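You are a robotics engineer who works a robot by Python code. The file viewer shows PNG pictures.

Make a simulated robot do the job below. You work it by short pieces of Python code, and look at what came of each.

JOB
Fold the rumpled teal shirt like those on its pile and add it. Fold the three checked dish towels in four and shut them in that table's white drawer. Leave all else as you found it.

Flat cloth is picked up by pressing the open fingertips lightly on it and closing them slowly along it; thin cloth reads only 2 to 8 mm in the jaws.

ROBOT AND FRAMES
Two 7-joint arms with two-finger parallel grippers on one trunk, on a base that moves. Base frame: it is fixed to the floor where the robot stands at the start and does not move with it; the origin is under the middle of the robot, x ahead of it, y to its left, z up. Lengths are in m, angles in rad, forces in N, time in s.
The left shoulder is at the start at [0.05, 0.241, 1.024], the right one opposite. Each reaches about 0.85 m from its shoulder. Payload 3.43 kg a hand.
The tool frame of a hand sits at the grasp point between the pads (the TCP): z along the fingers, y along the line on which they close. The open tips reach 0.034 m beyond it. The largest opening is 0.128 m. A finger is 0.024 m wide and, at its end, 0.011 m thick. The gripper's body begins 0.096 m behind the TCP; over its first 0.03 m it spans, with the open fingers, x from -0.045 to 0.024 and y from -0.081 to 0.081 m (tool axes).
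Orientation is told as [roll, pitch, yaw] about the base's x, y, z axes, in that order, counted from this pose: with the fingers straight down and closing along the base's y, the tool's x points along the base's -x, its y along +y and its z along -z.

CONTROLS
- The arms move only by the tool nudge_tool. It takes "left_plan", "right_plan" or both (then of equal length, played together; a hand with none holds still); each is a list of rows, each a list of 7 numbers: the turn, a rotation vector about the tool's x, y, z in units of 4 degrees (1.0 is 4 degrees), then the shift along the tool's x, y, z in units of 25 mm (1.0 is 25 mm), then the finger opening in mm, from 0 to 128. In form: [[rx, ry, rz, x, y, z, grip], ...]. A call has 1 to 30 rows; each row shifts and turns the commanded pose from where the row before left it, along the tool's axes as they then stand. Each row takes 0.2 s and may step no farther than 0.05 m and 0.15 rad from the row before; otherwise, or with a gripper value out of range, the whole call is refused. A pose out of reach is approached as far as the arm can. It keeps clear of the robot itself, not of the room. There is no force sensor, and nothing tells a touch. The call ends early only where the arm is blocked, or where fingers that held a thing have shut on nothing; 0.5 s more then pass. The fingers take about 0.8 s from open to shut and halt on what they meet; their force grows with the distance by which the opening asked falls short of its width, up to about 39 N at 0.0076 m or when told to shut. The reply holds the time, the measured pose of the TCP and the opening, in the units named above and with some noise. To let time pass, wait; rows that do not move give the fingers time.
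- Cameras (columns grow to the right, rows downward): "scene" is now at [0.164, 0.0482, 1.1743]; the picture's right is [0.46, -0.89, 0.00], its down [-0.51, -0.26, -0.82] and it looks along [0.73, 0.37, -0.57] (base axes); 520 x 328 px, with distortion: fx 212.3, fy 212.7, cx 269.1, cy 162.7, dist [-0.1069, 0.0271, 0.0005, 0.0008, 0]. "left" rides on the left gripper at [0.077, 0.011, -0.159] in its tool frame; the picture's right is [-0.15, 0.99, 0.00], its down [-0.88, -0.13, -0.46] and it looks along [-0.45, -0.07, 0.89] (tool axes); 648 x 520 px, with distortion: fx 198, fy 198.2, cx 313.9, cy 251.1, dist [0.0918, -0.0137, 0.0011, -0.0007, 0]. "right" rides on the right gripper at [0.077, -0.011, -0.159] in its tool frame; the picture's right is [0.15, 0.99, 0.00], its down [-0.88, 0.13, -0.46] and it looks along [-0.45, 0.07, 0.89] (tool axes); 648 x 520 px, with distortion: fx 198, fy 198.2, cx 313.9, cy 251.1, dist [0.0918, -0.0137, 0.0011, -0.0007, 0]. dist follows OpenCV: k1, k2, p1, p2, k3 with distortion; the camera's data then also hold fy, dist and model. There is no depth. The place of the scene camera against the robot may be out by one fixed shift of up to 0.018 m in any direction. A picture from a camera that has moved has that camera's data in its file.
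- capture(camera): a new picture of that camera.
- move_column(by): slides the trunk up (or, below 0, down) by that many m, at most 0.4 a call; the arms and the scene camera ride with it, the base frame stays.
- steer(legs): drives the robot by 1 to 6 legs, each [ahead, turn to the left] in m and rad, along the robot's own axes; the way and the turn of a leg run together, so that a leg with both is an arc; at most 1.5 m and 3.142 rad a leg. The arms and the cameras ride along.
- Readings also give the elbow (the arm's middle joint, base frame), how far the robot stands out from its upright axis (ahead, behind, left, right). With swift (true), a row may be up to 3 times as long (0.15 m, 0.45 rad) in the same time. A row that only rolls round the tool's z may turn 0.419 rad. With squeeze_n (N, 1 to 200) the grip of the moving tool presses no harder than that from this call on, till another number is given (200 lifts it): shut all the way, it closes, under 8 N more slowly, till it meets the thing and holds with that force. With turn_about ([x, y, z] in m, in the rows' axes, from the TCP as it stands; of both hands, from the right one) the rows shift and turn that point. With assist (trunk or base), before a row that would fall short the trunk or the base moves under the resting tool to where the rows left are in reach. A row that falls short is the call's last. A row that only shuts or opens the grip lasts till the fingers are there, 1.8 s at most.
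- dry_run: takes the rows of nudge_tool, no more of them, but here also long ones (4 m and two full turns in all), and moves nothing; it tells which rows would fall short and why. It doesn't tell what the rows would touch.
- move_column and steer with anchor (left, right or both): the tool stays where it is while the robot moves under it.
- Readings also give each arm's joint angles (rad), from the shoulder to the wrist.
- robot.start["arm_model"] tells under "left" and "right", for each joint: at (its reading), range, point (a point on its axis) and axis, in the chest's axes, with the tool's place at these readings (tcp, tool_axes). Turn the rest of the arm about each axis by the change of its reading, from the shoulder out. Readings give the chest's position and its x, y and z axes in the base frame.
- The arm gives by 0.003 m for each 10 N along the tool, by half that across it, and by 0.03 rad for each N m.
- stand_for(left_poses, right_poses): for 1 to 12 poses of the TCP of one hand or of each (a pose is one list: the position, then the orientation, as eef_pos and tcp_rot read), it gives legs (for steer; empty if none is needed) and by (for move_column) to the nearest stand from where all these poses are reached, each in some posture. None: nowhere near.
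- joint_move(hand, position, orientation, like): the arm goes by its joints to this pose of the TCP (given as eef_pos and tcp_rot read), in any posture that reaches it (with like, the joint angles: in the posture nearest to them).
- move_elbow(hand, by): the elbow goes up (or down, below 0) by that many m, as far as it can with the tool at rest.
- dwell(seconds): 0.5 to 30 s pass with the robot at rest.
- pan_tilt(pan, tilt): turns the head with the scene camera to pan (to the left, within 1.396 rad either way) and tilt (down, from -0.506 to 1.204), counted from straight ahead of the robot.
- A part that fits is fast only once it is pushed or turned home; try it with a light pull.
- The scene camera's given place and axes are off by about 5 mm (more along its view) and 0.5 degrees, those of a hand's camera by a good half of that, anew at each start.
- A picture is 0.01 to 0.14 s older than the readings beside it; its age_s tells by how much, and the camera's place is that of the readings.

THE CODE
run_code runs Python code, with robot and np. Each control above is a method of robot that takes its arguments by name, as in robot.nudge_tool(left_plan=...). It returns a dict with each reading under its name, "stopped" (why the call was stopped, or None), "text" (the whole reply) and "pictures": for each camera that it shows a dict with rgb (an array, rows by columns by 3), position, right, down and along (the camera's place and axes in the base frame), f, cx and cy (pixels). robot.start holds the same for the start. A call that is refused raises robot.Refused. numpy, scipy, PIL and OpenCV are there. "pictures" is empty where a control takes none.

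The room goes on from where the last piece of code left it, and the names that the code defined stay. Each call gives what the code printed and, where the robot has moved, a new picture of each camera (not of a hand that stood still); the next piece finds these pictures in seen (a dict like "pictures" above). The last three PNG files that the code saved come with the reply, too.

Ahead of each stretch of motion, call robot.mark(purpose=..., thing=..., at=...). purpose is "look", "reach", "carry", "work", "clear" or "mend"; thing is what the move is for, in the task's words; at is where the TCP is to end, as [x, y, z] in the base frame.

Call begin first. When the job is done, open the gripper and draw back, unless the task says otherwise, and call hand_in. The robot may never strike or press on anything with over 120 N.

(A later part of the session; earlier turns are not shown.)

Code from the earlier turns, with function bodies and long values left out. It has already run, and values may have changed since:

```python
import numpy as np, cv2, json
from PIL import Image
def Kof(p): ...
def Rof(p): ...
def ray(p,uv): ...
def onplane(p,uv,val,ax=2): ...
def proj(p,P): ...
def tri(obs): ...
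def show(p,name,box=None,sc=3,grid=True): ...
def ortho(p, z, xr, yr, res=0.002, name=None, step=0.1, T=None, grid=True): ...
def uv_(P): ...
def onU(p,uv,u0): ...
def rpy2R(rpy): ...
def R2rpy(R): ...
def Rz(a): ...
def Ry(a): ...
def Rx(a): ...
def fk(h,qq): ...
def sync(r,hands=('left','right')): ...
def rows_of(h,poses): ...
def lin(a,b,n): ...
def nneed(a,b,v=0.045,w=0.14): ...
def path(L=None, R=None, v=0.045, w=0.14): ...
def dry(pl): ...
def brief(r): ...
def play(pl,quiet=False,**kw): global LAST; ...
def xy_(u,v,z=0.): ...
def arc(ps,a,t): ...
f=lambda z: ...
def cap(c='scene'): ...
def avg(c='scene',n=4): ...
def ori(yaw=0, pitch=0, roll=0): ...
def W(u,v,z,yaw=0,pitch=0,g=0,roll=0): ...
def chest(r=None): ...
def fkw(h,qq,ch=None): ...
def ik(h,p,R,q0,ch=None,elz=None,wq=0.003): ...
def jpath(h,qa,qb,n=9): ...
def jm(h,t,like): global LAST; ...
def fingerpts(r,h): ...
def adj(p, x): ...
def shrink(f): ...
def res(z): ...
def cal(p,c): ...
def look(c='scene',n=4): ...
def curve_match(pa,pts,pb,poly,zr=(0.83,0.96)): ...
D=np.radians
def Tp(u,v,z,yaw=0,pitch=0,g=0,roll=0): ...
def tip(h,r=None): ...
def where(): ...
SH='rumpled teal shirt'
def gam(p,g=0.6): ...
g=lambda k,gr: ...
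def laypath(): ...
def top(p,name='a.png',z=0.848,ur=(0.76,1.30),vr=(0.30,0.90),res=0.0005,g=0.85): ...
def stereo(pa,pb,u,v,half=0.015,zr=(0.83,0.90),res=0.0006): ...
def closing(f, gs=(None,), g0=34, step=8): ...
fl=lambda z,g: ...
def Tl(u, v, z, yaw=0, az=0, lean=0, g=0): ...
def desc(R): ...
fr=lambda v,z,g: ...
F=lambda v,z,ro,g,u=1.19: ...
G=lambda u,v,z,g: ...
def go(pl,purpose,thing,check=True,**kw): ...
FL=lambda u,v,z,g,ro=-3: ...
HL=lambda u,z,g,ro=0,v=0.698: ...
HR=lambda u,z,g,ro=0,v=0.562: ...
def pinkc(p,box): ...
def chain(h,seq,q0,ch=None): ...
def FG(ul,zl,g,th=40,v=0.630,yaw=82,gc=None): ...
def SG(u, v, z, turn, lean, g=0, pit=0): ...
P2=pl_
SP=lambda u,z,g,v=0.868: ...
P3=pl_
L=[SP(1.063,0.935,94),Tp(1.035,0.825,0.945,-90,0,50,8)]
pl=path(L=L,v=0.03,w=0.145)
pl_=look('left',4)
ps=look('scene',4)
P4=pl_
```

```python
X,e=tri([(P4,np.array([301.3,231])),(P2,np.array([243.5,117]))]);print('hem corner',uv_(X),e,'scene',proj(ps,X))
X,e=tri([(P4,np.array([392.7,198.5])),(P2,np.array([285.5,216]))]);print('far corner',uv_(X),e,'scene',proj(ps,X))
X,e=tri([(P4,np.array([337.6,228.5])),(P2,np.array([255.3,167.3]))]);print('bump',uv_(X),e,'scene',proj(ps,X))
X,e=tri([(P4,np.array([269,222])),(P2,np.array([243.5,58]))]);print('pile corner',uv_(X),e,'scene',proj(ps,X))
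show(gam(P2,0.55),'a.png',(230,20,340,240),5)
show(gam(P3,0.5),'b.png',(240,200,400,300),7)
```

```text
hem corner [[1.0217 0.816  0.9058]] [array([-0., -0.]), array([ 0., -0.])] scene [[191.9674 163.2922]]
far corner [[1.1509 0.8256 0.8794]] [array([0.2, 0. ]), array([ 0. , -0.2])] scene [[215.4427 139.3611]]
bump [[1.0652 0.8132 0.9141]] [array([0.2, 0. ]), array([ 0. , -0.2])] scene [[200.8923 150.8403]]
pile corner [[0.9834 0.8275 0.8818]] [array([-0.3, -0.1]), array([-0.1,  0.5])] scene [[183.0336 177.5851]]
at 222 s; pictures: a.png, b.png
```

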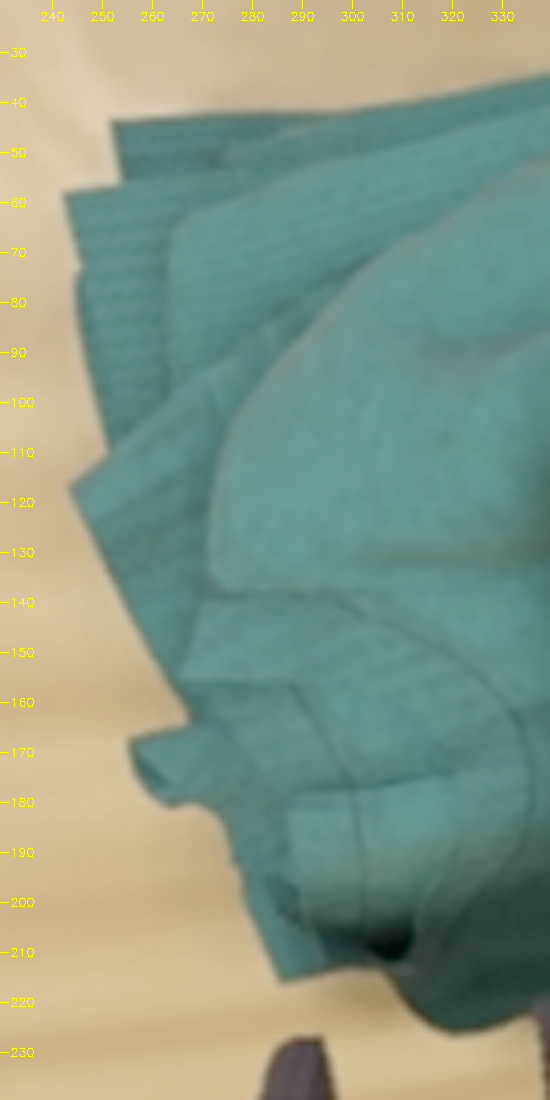

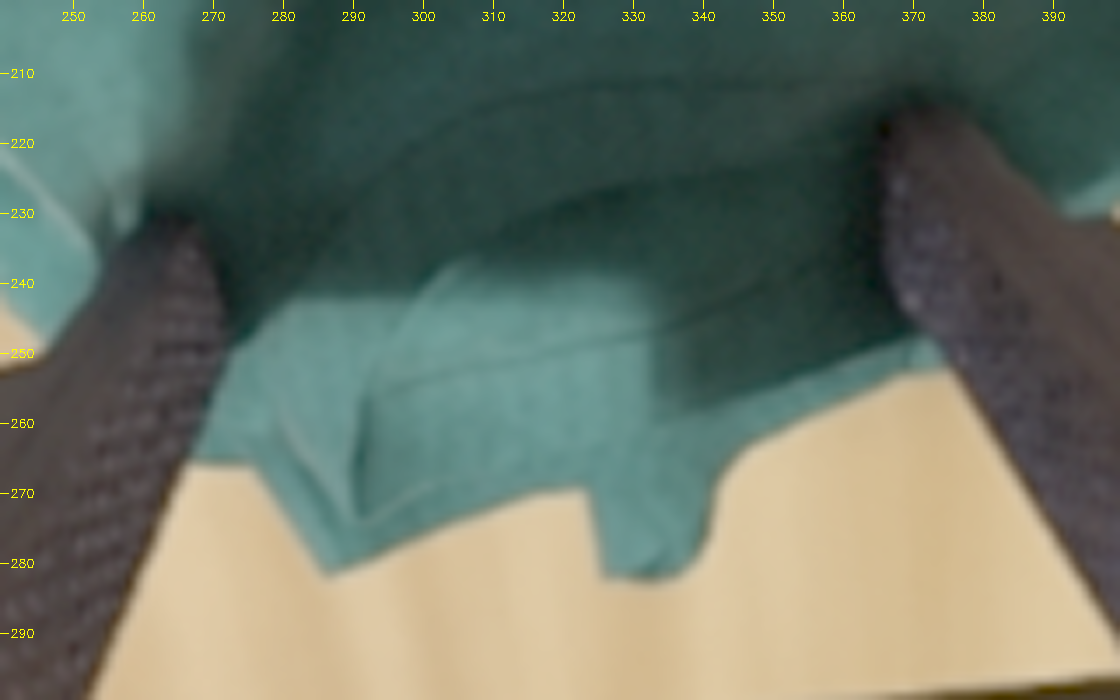

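```python
def CG(ul,zl,g,th=25,v=0.825,gc=None):
    gg=(g if gc is None else gc)/1000
    return Tp(ul+gg/2*np.cos(D(th)),v,zl+gg/2*np.sin(D(th)),-90,0,g,th)
zi=0.8995
L=[CG(1.008,0.918,44,20),CG(1.008,zi,42),CG(1.015,zi,30),CG(1.022,zi,18),CG(1.029,zi,0,gc=4),CG(1.029,zi,0,gc=4)]
r=go(path(L=L,v=0.03,w=0.145),'reach',SH)
print('gap',r['left_finger_gap'])
L=[CG(1.015,zi+0.003,0,v=0.826,gc=4),CG(1.002,zi+0.003,0,v=0.828,gc=4)]
r=go(path(L=L,v=0.03,w=0.145),'work',SH)
pl_=look('left',3);ps=look('scene',3)
top(pl_,'a.png',0.91,(0.93,1.20),(0.76,1.03),0.0003,0.55)
show(gam(ps,0.7),'s.png',(130,110,240,200),10)
```

```text
DRY 7 every row is in reach
t 223.5 stopped None base [0.5629, 0.4997, 0.237] chest z 1.2132 out [0.48, 0.28, 0.6, 0.56]
  left [0.9303 0.9221 0.932 ] [ 0.44  -0.003 -1.47 ] gap 0.0014 err mm [ 1.3 -0.3  0.8] 0.005 q [1.321, 1.337, -1.536, 2.138, 1.108, -1.093, -0.801] el [0.57, 1.057, 1.191]
  right [0.9759 0.3689 1.0329] [ 0.075  0.005 -1.035] gap 0.0409 err mm [-0.2  0.8 -1. ] 0.006 q [1.693, 1.047, -1.506, 2.211, -1.475, 1.618, -0.7] el [0.894, 0.068, 1.236]
left tip [1.0322 0.8245 0.9012] elbow [0.6727 0.9948 1.191 ]
right tip [1.0101 0.2709 0.999 ] elbow [ 0.8963 -0.0216  1.236 ]
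gap 0.0014
DRY 2 every row is in reach
t 224.9 stopped None base [0.5629, 0.4997, 0.237] chest z 1.2132 out [0.46, 0.28, 0.61, 0.56]
  left [0.9027 0.9219 0.935 ] [ 0.443 -0.003 -1.47 ] gap 0.0014 err mm [ 0.9 -0.7  0.8] 0.007 q [1.307, 1.426, -1.532, 2.229, 1.096, -1.084, -0.792] el [0.5441, 1.057, 1.197]
  right [0.9758 0.3689 1.033 ] [ 0.075  0.005 -1.035] gap 0.0409 err mm [-0.3  0.8 -0.9] 0.006 q [1.693, 1.047, -1.506, 2.21, -1.473, 1.618, -0.702] el [0.894, 0.068, 1.236]
left tip [1.0048 0.8271 0.9043] elbow [0.6469 0.9974 1.197 ]
right tip [1.01   0.2709 0.9991] elbow [ 0.8963 -0.0216  1.236 ]
at 225 s; pictures: scene, left, a.png, s.png
```

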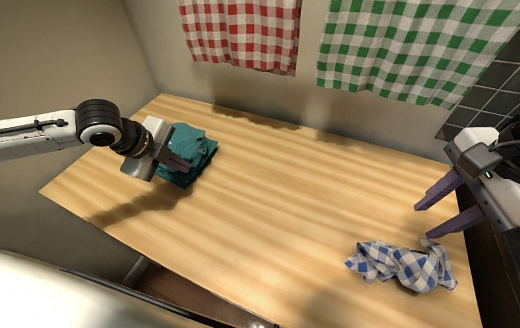

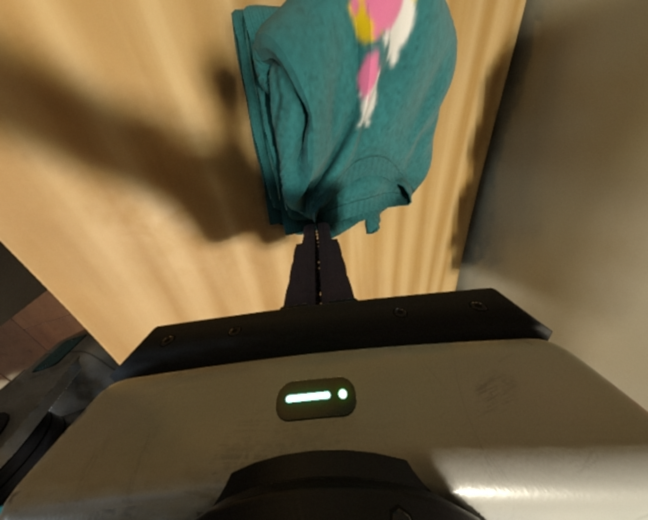

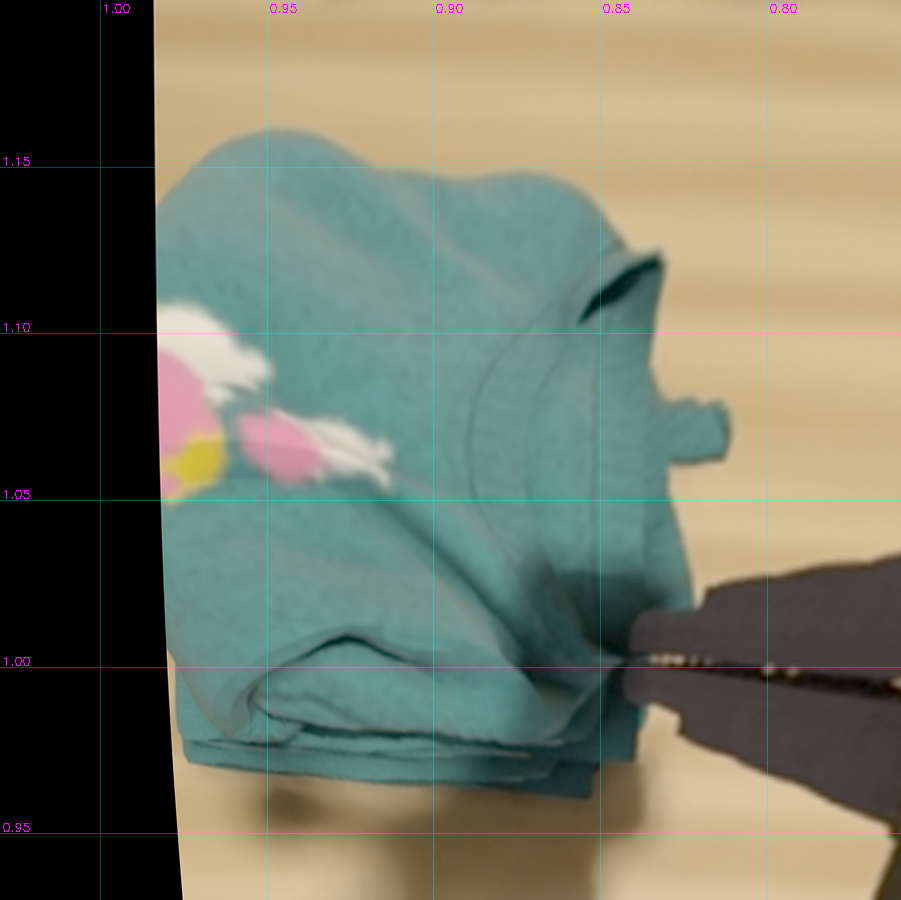

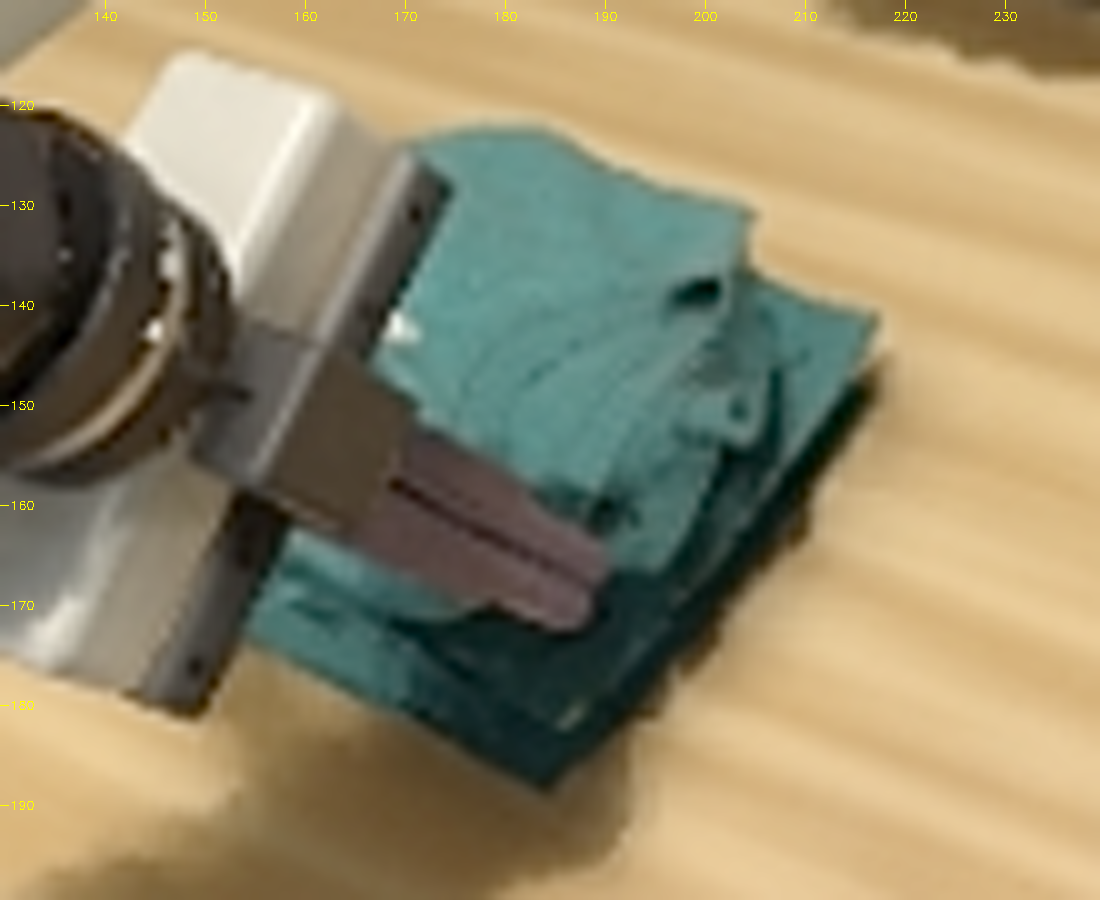

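```python
L=[Tp(1.005,0.828,0.907,-90,0,26,25),Tp(1.005,0.80,0.918,-90,0,30,22),Tp(1.02,0.76,0.97,-88,0,36,8)]
r=go(path(L=L,v=0.035,w=0.145),'clear',SH)
pl_=look('left',3);ps=look('scene',4);pr_=look('right',4)
top(pl_,'a.png',0.915,(0.93,1.20),(0.76,1.03),0.0003,0.55)
show(gam(ps,0.7),'s.png',(130,110,240,200),10)
```

```text
DRY 5 every row is in reach
t 226.9 stopped None base [0.5629, 0.4997, 0.237] chest z 1.2151 out [0.5, 0.28, 0.56, 0.56]
  left [0.9353 0.8574 1.0047] [ 0.141 -0.002 -1.435] gap 0.036 err mm [1. 0. 1.] 0.003 q [1.52, 1.028, -1.433, 1.993, 1.48, -1.574, -0.712] el [0.666, 1.037, 1.209]
  right [0.9756 0.3691 1.0329] [ 0.075  0.005 -1.033] gap 0.0409 err mm [-0.5  1.  -1. ] 0.006 q [1.689, 1.047, -1.51, 2.211, -1.478, 1.614, -0.7] el [0.894, 0.068, 1.237]
left tip [1.021  0.7598 0.971 ] elbow [0.7662 0.9653 1.209 ]
right tip [1.0098 0.2711 0.999 ] elbow [ 0.8963 -0.0216  1.237 ]
at 227 s; pictures: scene, left, a.png, s.png
```

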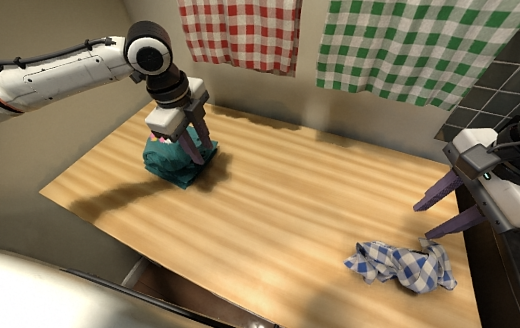

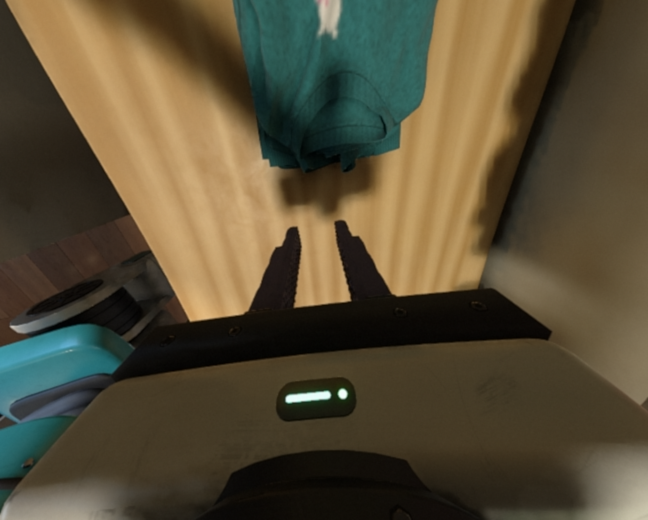

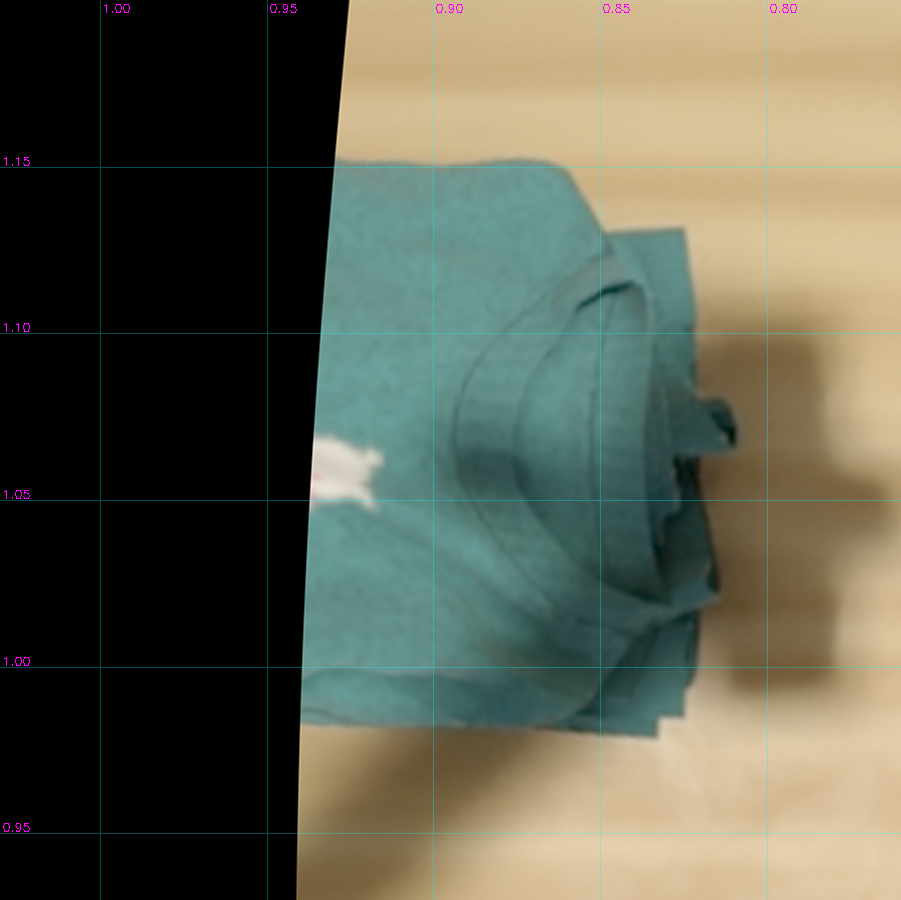

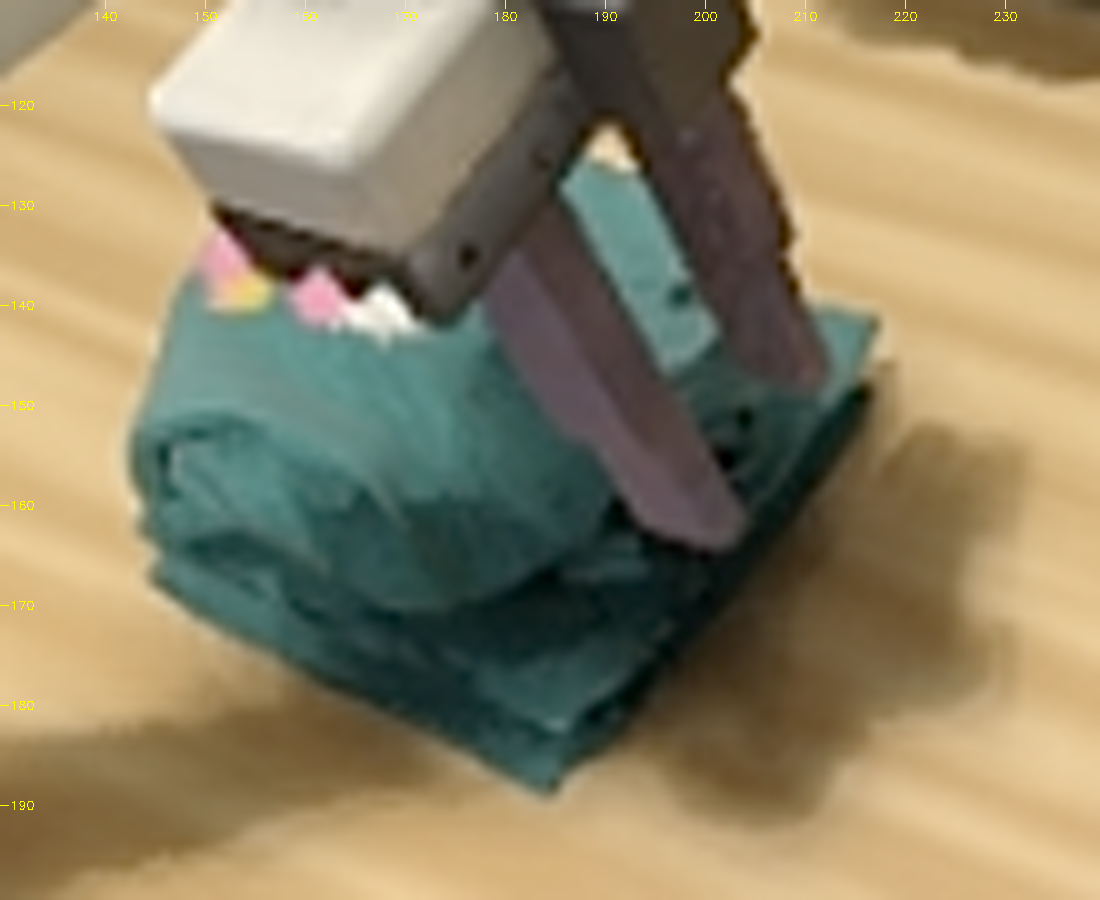

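```python
PR1=pr_=look('right',6);ps=look('scene',8)
show(gam(pr_,0.55),'a.png',(215,100,345,280),6)
show(gam(ps,0.8),'s.png',(335,225,470,305),9)
a=top(pr_,None,0.86,(0.86,1.10),(0.08,0.42),0.0004,0.55);b=top(ps,None,0.86,(0.86,1.10),(0.08,0.42),0.0004,0.8)
Image.fromarray(np.vstack([a,b])).save('b.png')
```

```text
at 227 s; pictures: a.png, s.png, b.png
```

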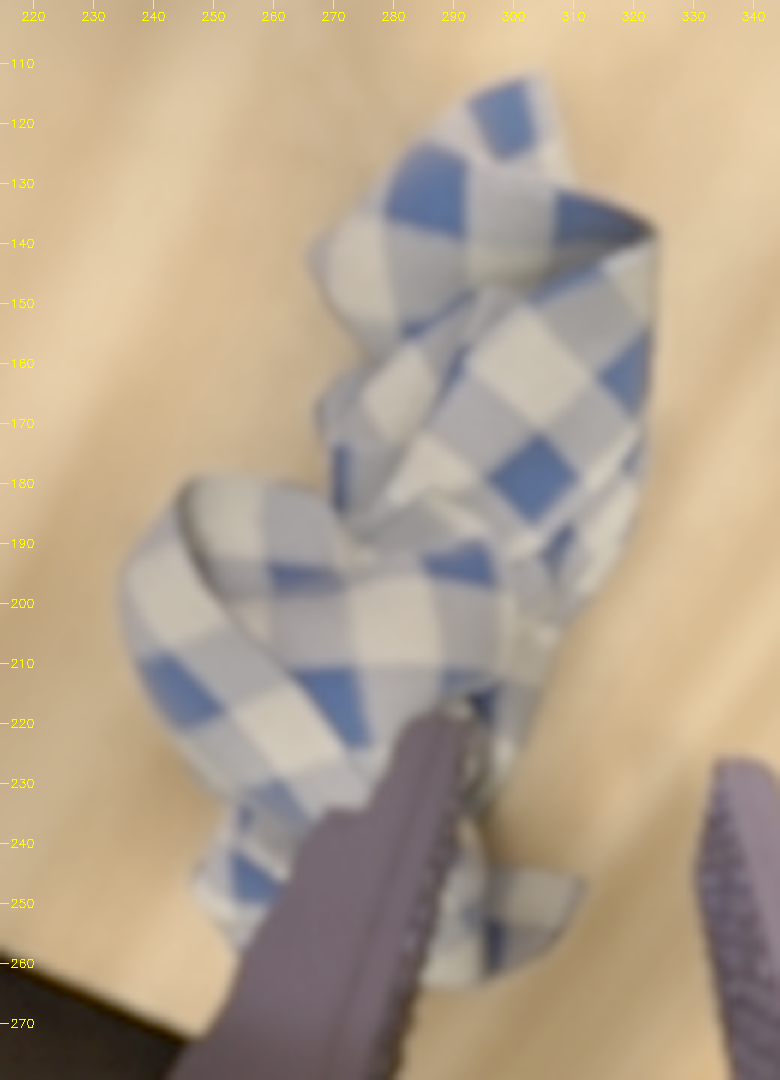

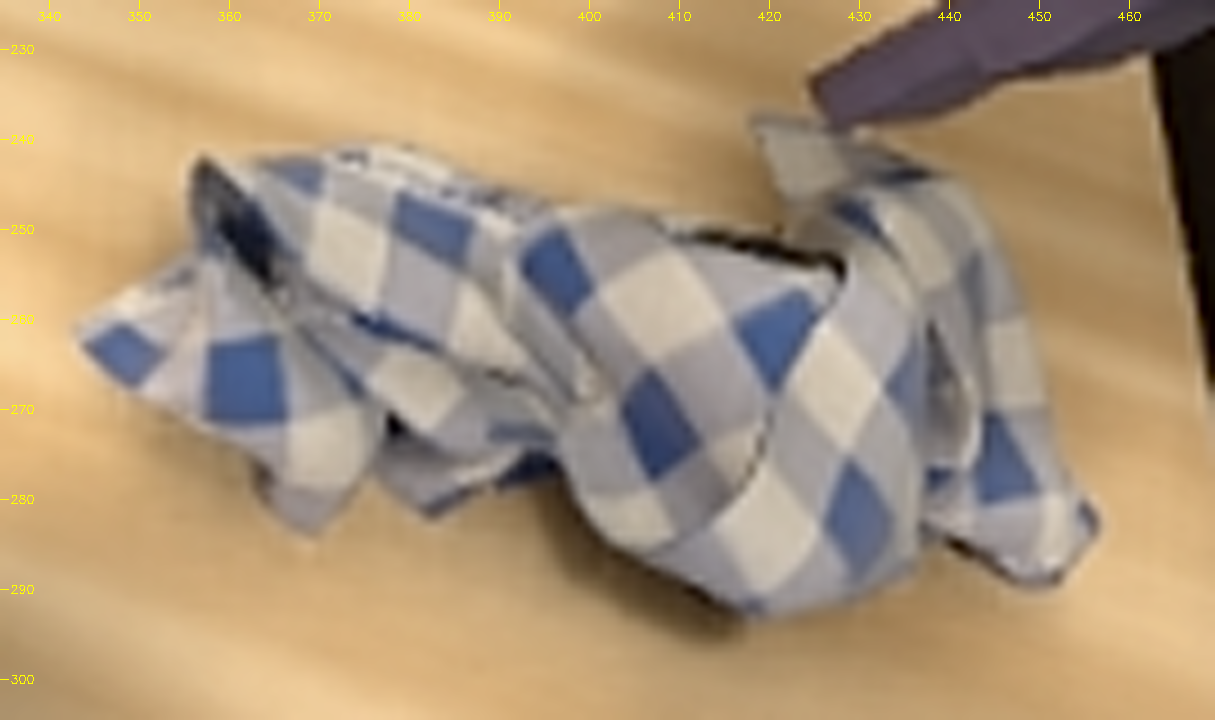

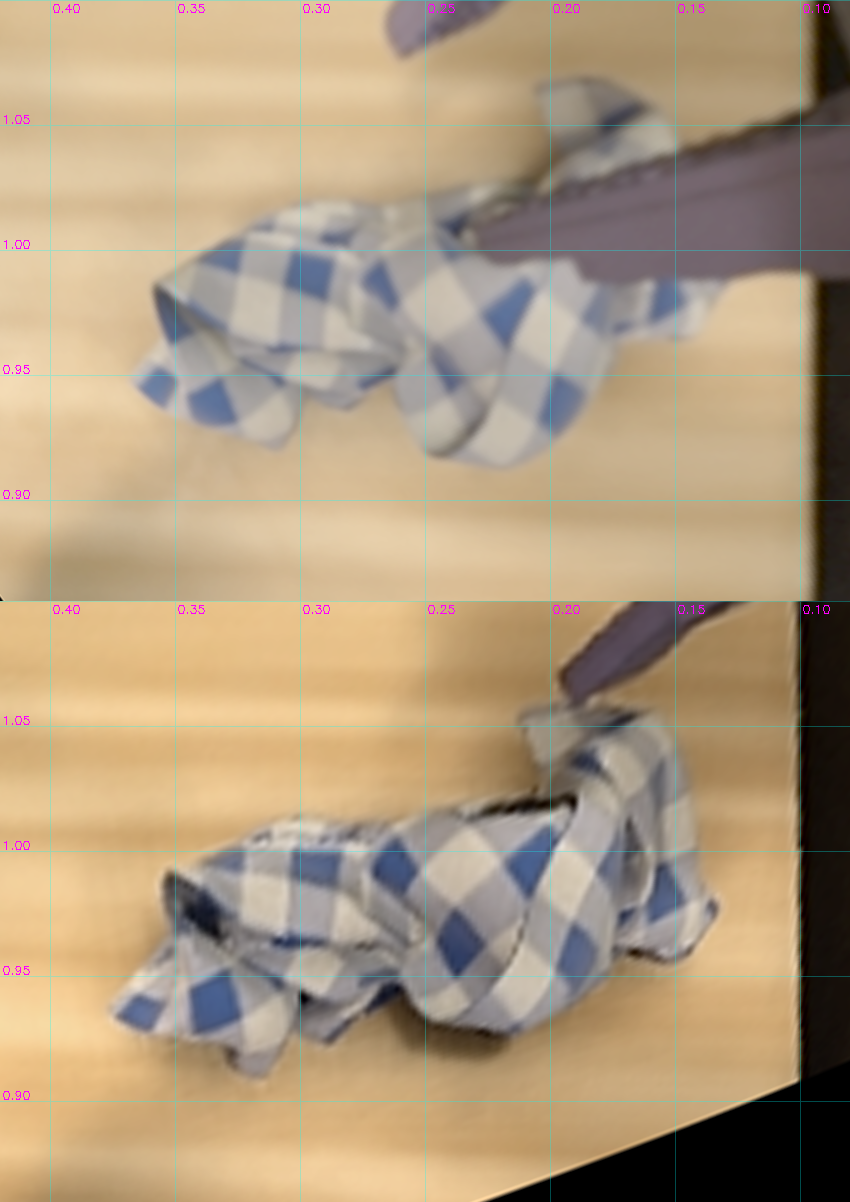

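```python
for nm,a,b in [('cornerA',(312.5,245.5),(418,237.5)),('A2',(296,245),(422,247)),('left tip',(303.5,112),(343,262.5)),('ridge',(324,138),(357,242)),('blue sq',(303.5,179.5),(382.5,250)),('blue2',(286,131.5),(361.5,267)),('blue3',(244.5,215),(430,282))]:
    X,e=tri([(PR1,np.array(a,float)),(ps,np.array(b,float))]);print(nm,uv_(X).round(3),e)
print(uv_(ps['position']),uv_(PR1['position']))
```

```text
cornerA [[1.076 0.195 0.825]] [array([-0.3,  0.2]), array([-0.3, -0.2])]
A2 [[1.045 0.187 0.837]] [array([ 1.5, -1.1]), array([1.6, 0.8])]
left tip [[0.945 0.37  0.831]] [array([-0.3,  0.2]), array([-0.2, -0.2])]
ridge [[0.985 0.357 0.875]] [array([-0.1,  0.1]), array([-0.1, -0.1])]
blue sq [[0.99  0.297 0.868]] [array([-0.,  0.]), array([-0., -0.])]
blue2 [[0.938 0.335 0.862]] [array([ 0.2, -0.1]), array([0.1, 0.1])]
blue3 [[0.941 0.213 0.901]] [array([ 0.2, -0.1]), array([0.1, 0.1])]
[[0.7571 0.4735 1.3455]] [[0.9579 0.329  1.189 ]]
at 227 s; pictures: none, as the robot has not moved
```

```python
TW='blue checked dish towel'
print(uv_(onplane(PR1,np.array([[312.5,245.5],[296,245],[296,263]]),0.843)))
R=[Tl(1.055,0.225,0.95,-52,0,0.01,40),Tl(1.078,0.205,0.905,-45,0,0.01,40)]
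r=go(path(R=R,v=0.04),'reach',TW)
PR2=pr_=look('right',5)
show(gam(pr_,0.55),'a.png',(170,90,390,290),5)
top(pr_,'b.png',0.843,(0.92,1.14),(0.10,0.32),0.00025,0.55);
```

```text
[[1.0706 0.2017 0.843 ]
 [1.0427 0.186  0.843 ]
 [1.0635 0.1514 0.843 ]]
DRY 5 every row is in reach
t 228.4 stopped None base [0.5629, 0.4997, 0.237] chest z 1.2151 out [0.5, 0.28, 0.56, 0.57]
  left [0.935  0.8576 1.0045] [ 0.143 -0.003 -1.435] gap 0.036 err mm [0.7 0.2 0.8] 0.005 q [1.52, 1.031, -1.433, 1.997, 1.478, -1.571, -0.712] el [0.665, 1.037, 1.209]
  right [1.0521 0.3122 0.9382] [ 0.002 -0.002 -0.688] gap 0.0409 err mm [-0.   0.6 -0.8] 0.004 q [1.492, 1.077, -1.606, 1.897, -1.641, 1.484, -1.393] el [0.889, 0.061, 1.202]
left tip [1.0208 0.76   0.9708] elbow [0.7652 0.9654 1.209 ]
right tip [1.0781 0.2056 0.9042] elbow [ 0.8906 -0.0281  1.202 ]
at 228 s; pictures: scene, right, a.png, b.png
```

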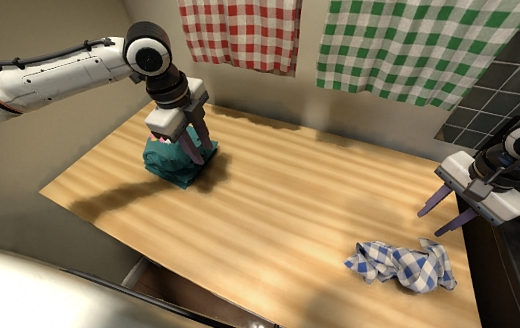

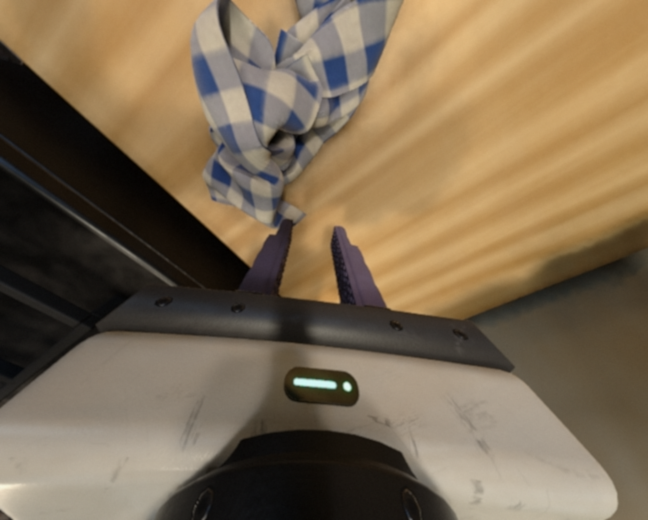

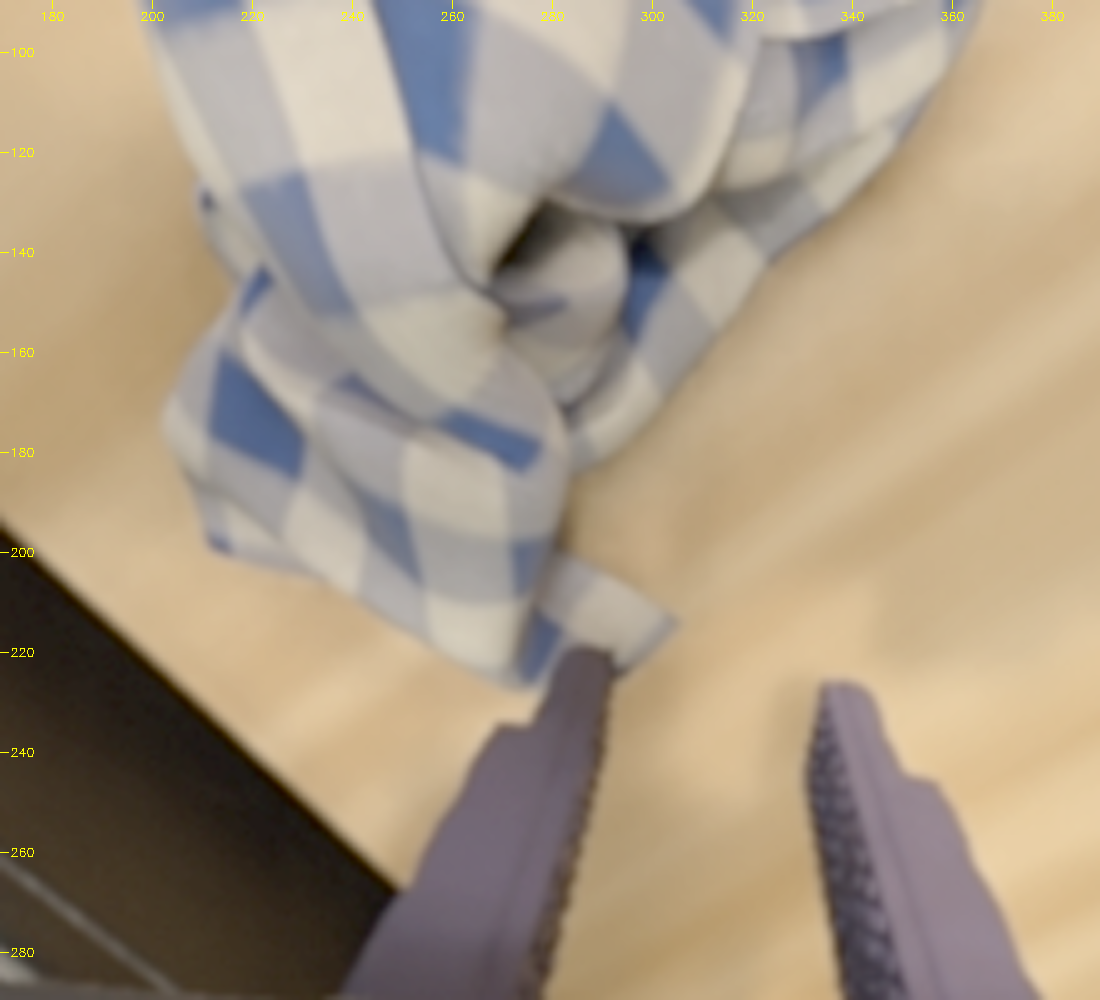

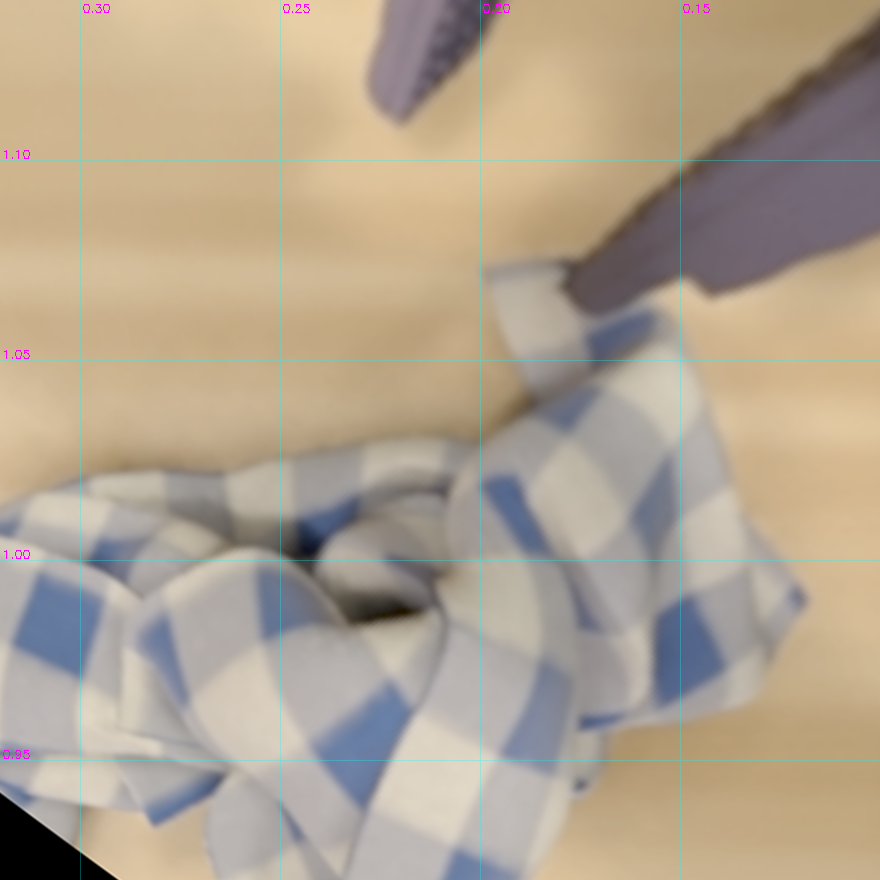

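```python
PR2=pr_=look('right',12);ps=look('scene',12)
def sharp(p,g=0.6,a=1.2,s=1.2):
    q=gam(p,g);im=q['rgb'].astype(np.float32);b=cv2.GaussianBlur(im,(0,0),s)
    q=dict(q);q['rgb']=np.clip(im+a*(im-b),0,255).astype(np.uint8);return q
show(sharp(pr_,0.8),'a.png',(190,130,320,240),9)
show(sharp(ps,1.0,0.8),'s.png',(335,225,470,305),9)
show(sharp(pr_,0.8),'b.png',(180,0,420,160),5)
```

```text
at 228 s; pictures: a.png, s.png, b.png
```

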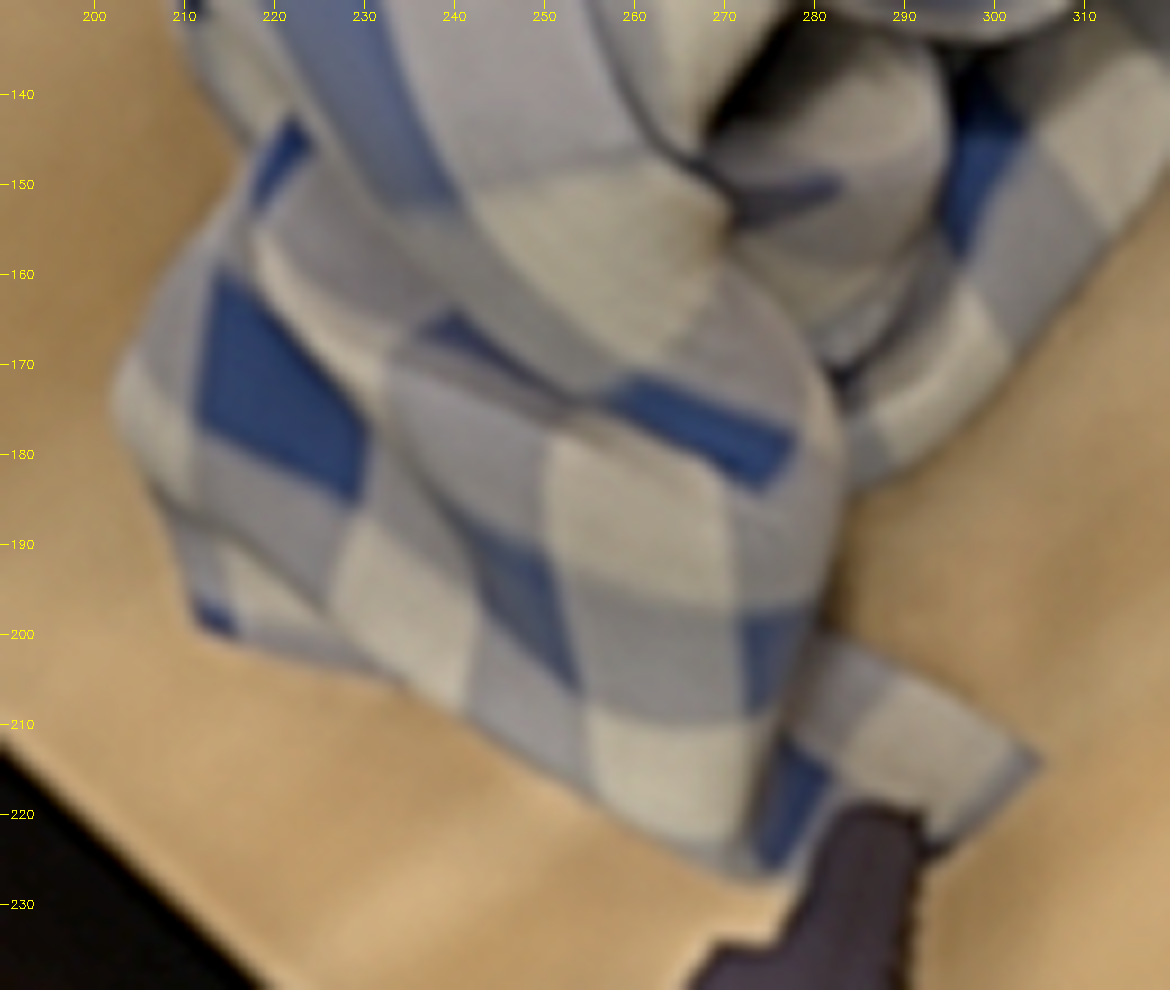

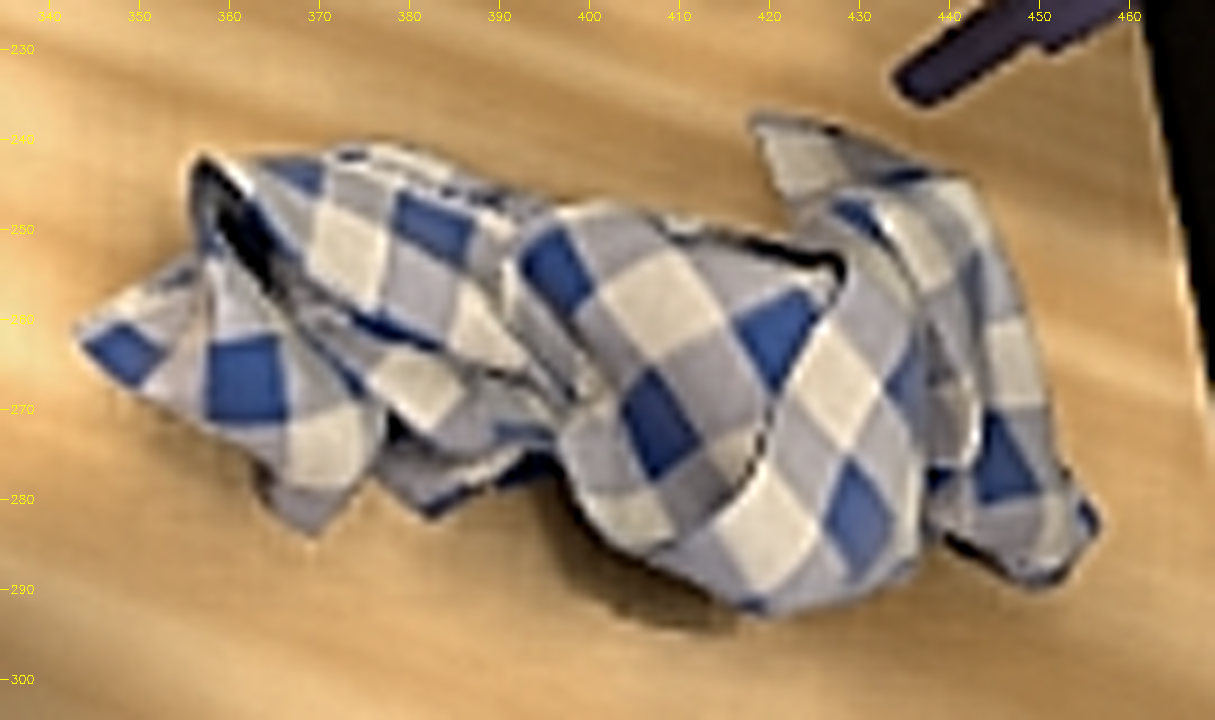

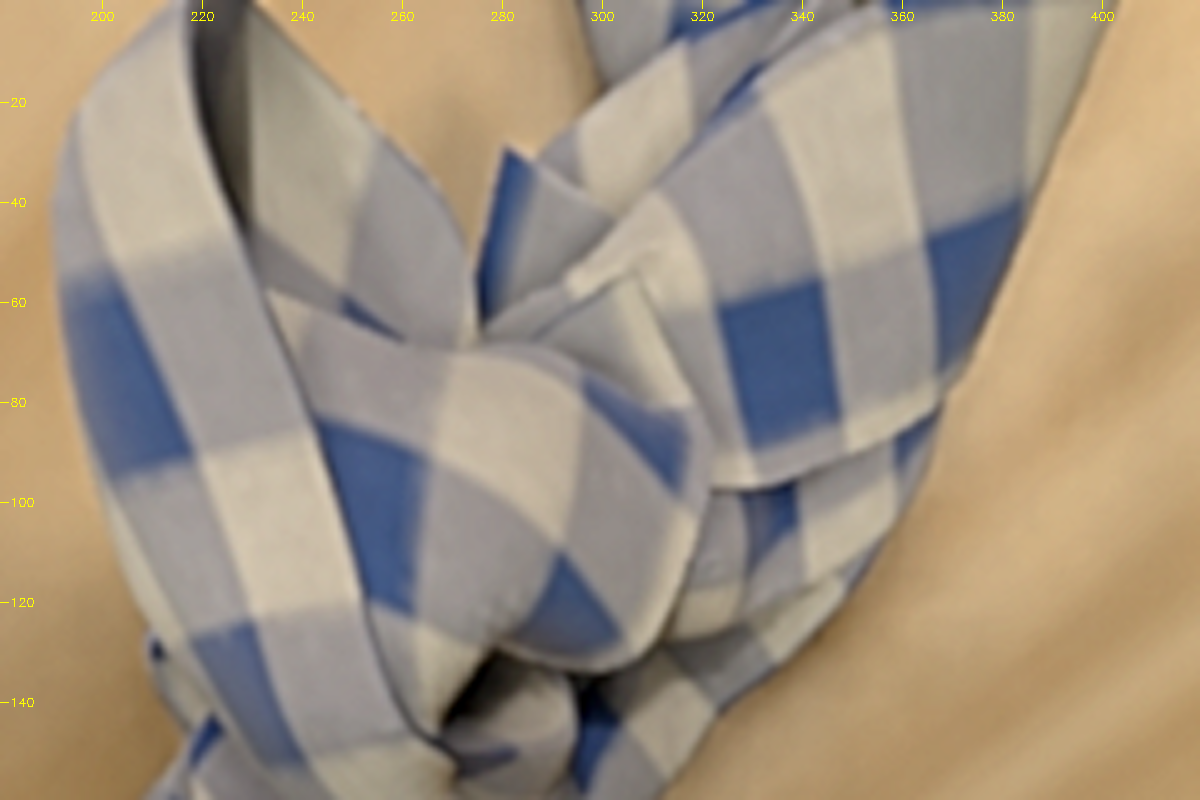

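```python
A=np.array([1.0715,0.1995]);bd=np.array([np.cos(D(56)),np.sin(D(56))])
def PA(s,z,g,ro=-1.5): p=A+s*bd;return Tp(p[0],p[1],z,-34,0,g,ro)
R=[PA(-0.002,0.86,38),PA(-0.002,0.8392,38)]+closing(lambda f,g:PA(-0.002-0.003*f,0.8392,g),g0=38,step=7)
r=go(path(R=R,v=0.035),'reach',TW)
pr_=look('right',4)
show(sharp(pr_,0.7),'a.png',(230,130,390,290),6)
```

```text
DRY 8 every row is in reach
t 231.4 stopped None base [0.563, 0.4997, 0.237] chest z 1.2143 out [0.5, 0.28, 0.56, 0.57]
  left [0.9348 0.8576 1.0046] [ 0.145 -0.003 -1.435] gap 0.036 err mm [0.5 0.2 0.9] 0.006 q [1.522, 1.03, -1.433, 1.997, 1.48, -1.573, -0.712] el [0.666, 1.037, 1.208]
  right [1.0456 0.3037 0.8756] [-0.019 -0.007 -0.492] gap 0.0 err mm [1.3 1.8 2.4] 0.010 q [1.41, 1.065, -1.703, 1.871, -1.737, 1.354, -1.581] el [0.889, 0.063, 1.185]
left tip [1.0207 0.7601 0.971 ] elbow [0.7662 0.9653 1.208 ]
right tip [1.0705 0.1971 0.8416] elbow [ 0.8908 -0.0261  1.185 ]
at 231 s; pictures: scene, right, a.png
```

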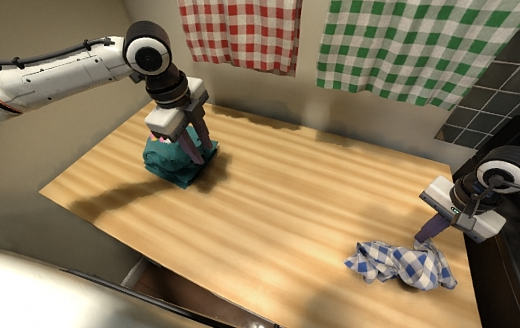

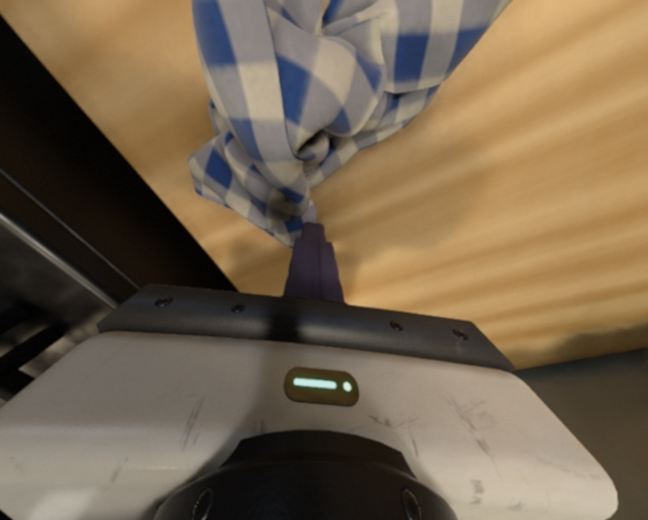

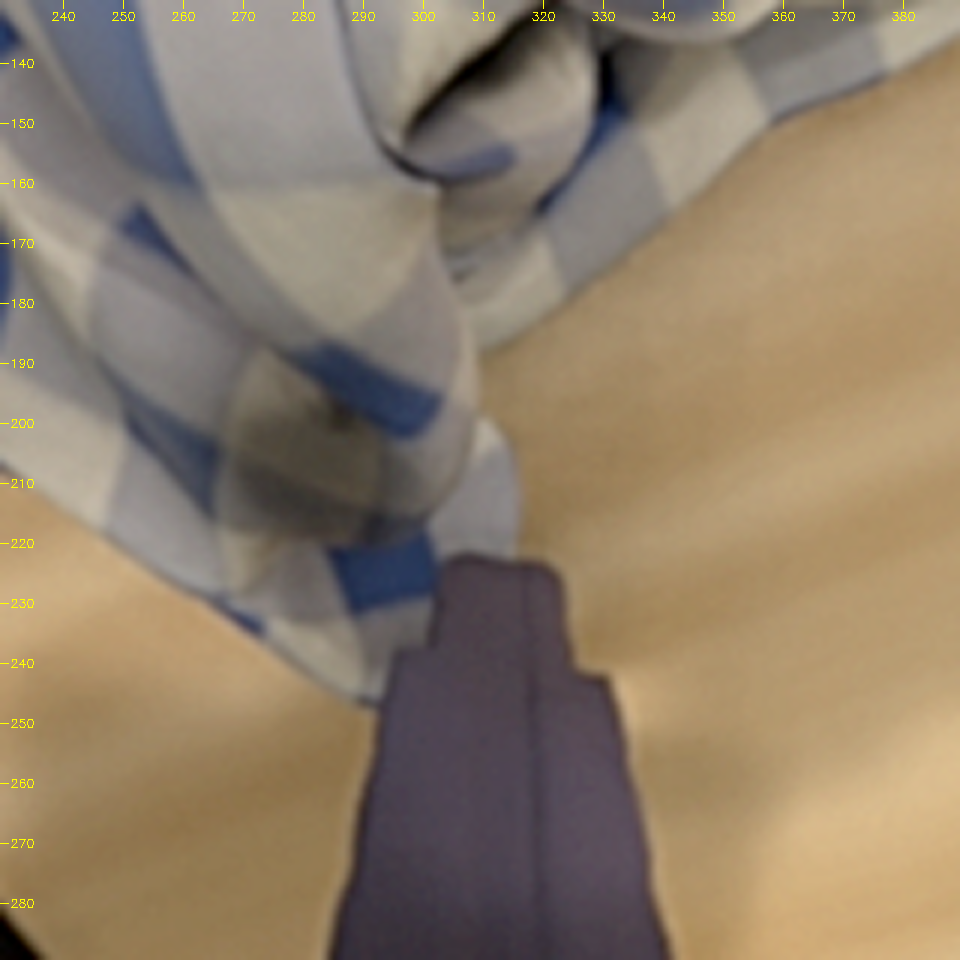

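```python
R=[Tp(1.062,0.205,0.875,-36,-2,0,0),Tp(1.05,0.22,0.91,-42,-5,0,0)]
r=go(path(R=R,v=0.035),'carry',TW)
pr_=look('right',3);ps=look('scene',3)
show(sharp(pr_,0.7),'a.png',(200,90,420,290),5)
show(sharp(ps,1.0,0.8),'s.png',(335,180,490,305),7)
```

```text
DRY 4 every row is in reach
t 232.6 stopped None base [0.5629, 0.4997, 0.237] chest z 1.2142 out [0.5, 0.28, 0.56, 0.57]
  left [0.9351 0.8574 1.0046] [ 0.143 -0.003 -1.435] gap 0.036 err mm [0.8 0.  0.9] 0.005 q [1.522, 1.03, -1.433, 1.997, 1.48, -1.574, -0.712] el [0.666, 1.037, 1.208]
  right [1.0252 0.323  0.9433] [ 0.003  0.084 -0.635] gap 0.0 err mm [ 0.   1.  -0.6] 0.005 q [1.499, 1.101, -1.6, 1.946, -1.553, 1.48, -1.429] el [0.883, 0.056, 1.202]
left tip [1.0209 0.7598 0.9709] elbow [0.7662 0.9653 1.208 ]
right tip [1.0503 0.221  0.9094] elbow [ 0.8842 -0.0324  1.202 ]
at 233 s; pictures: scene, right, a.png, s.png
```

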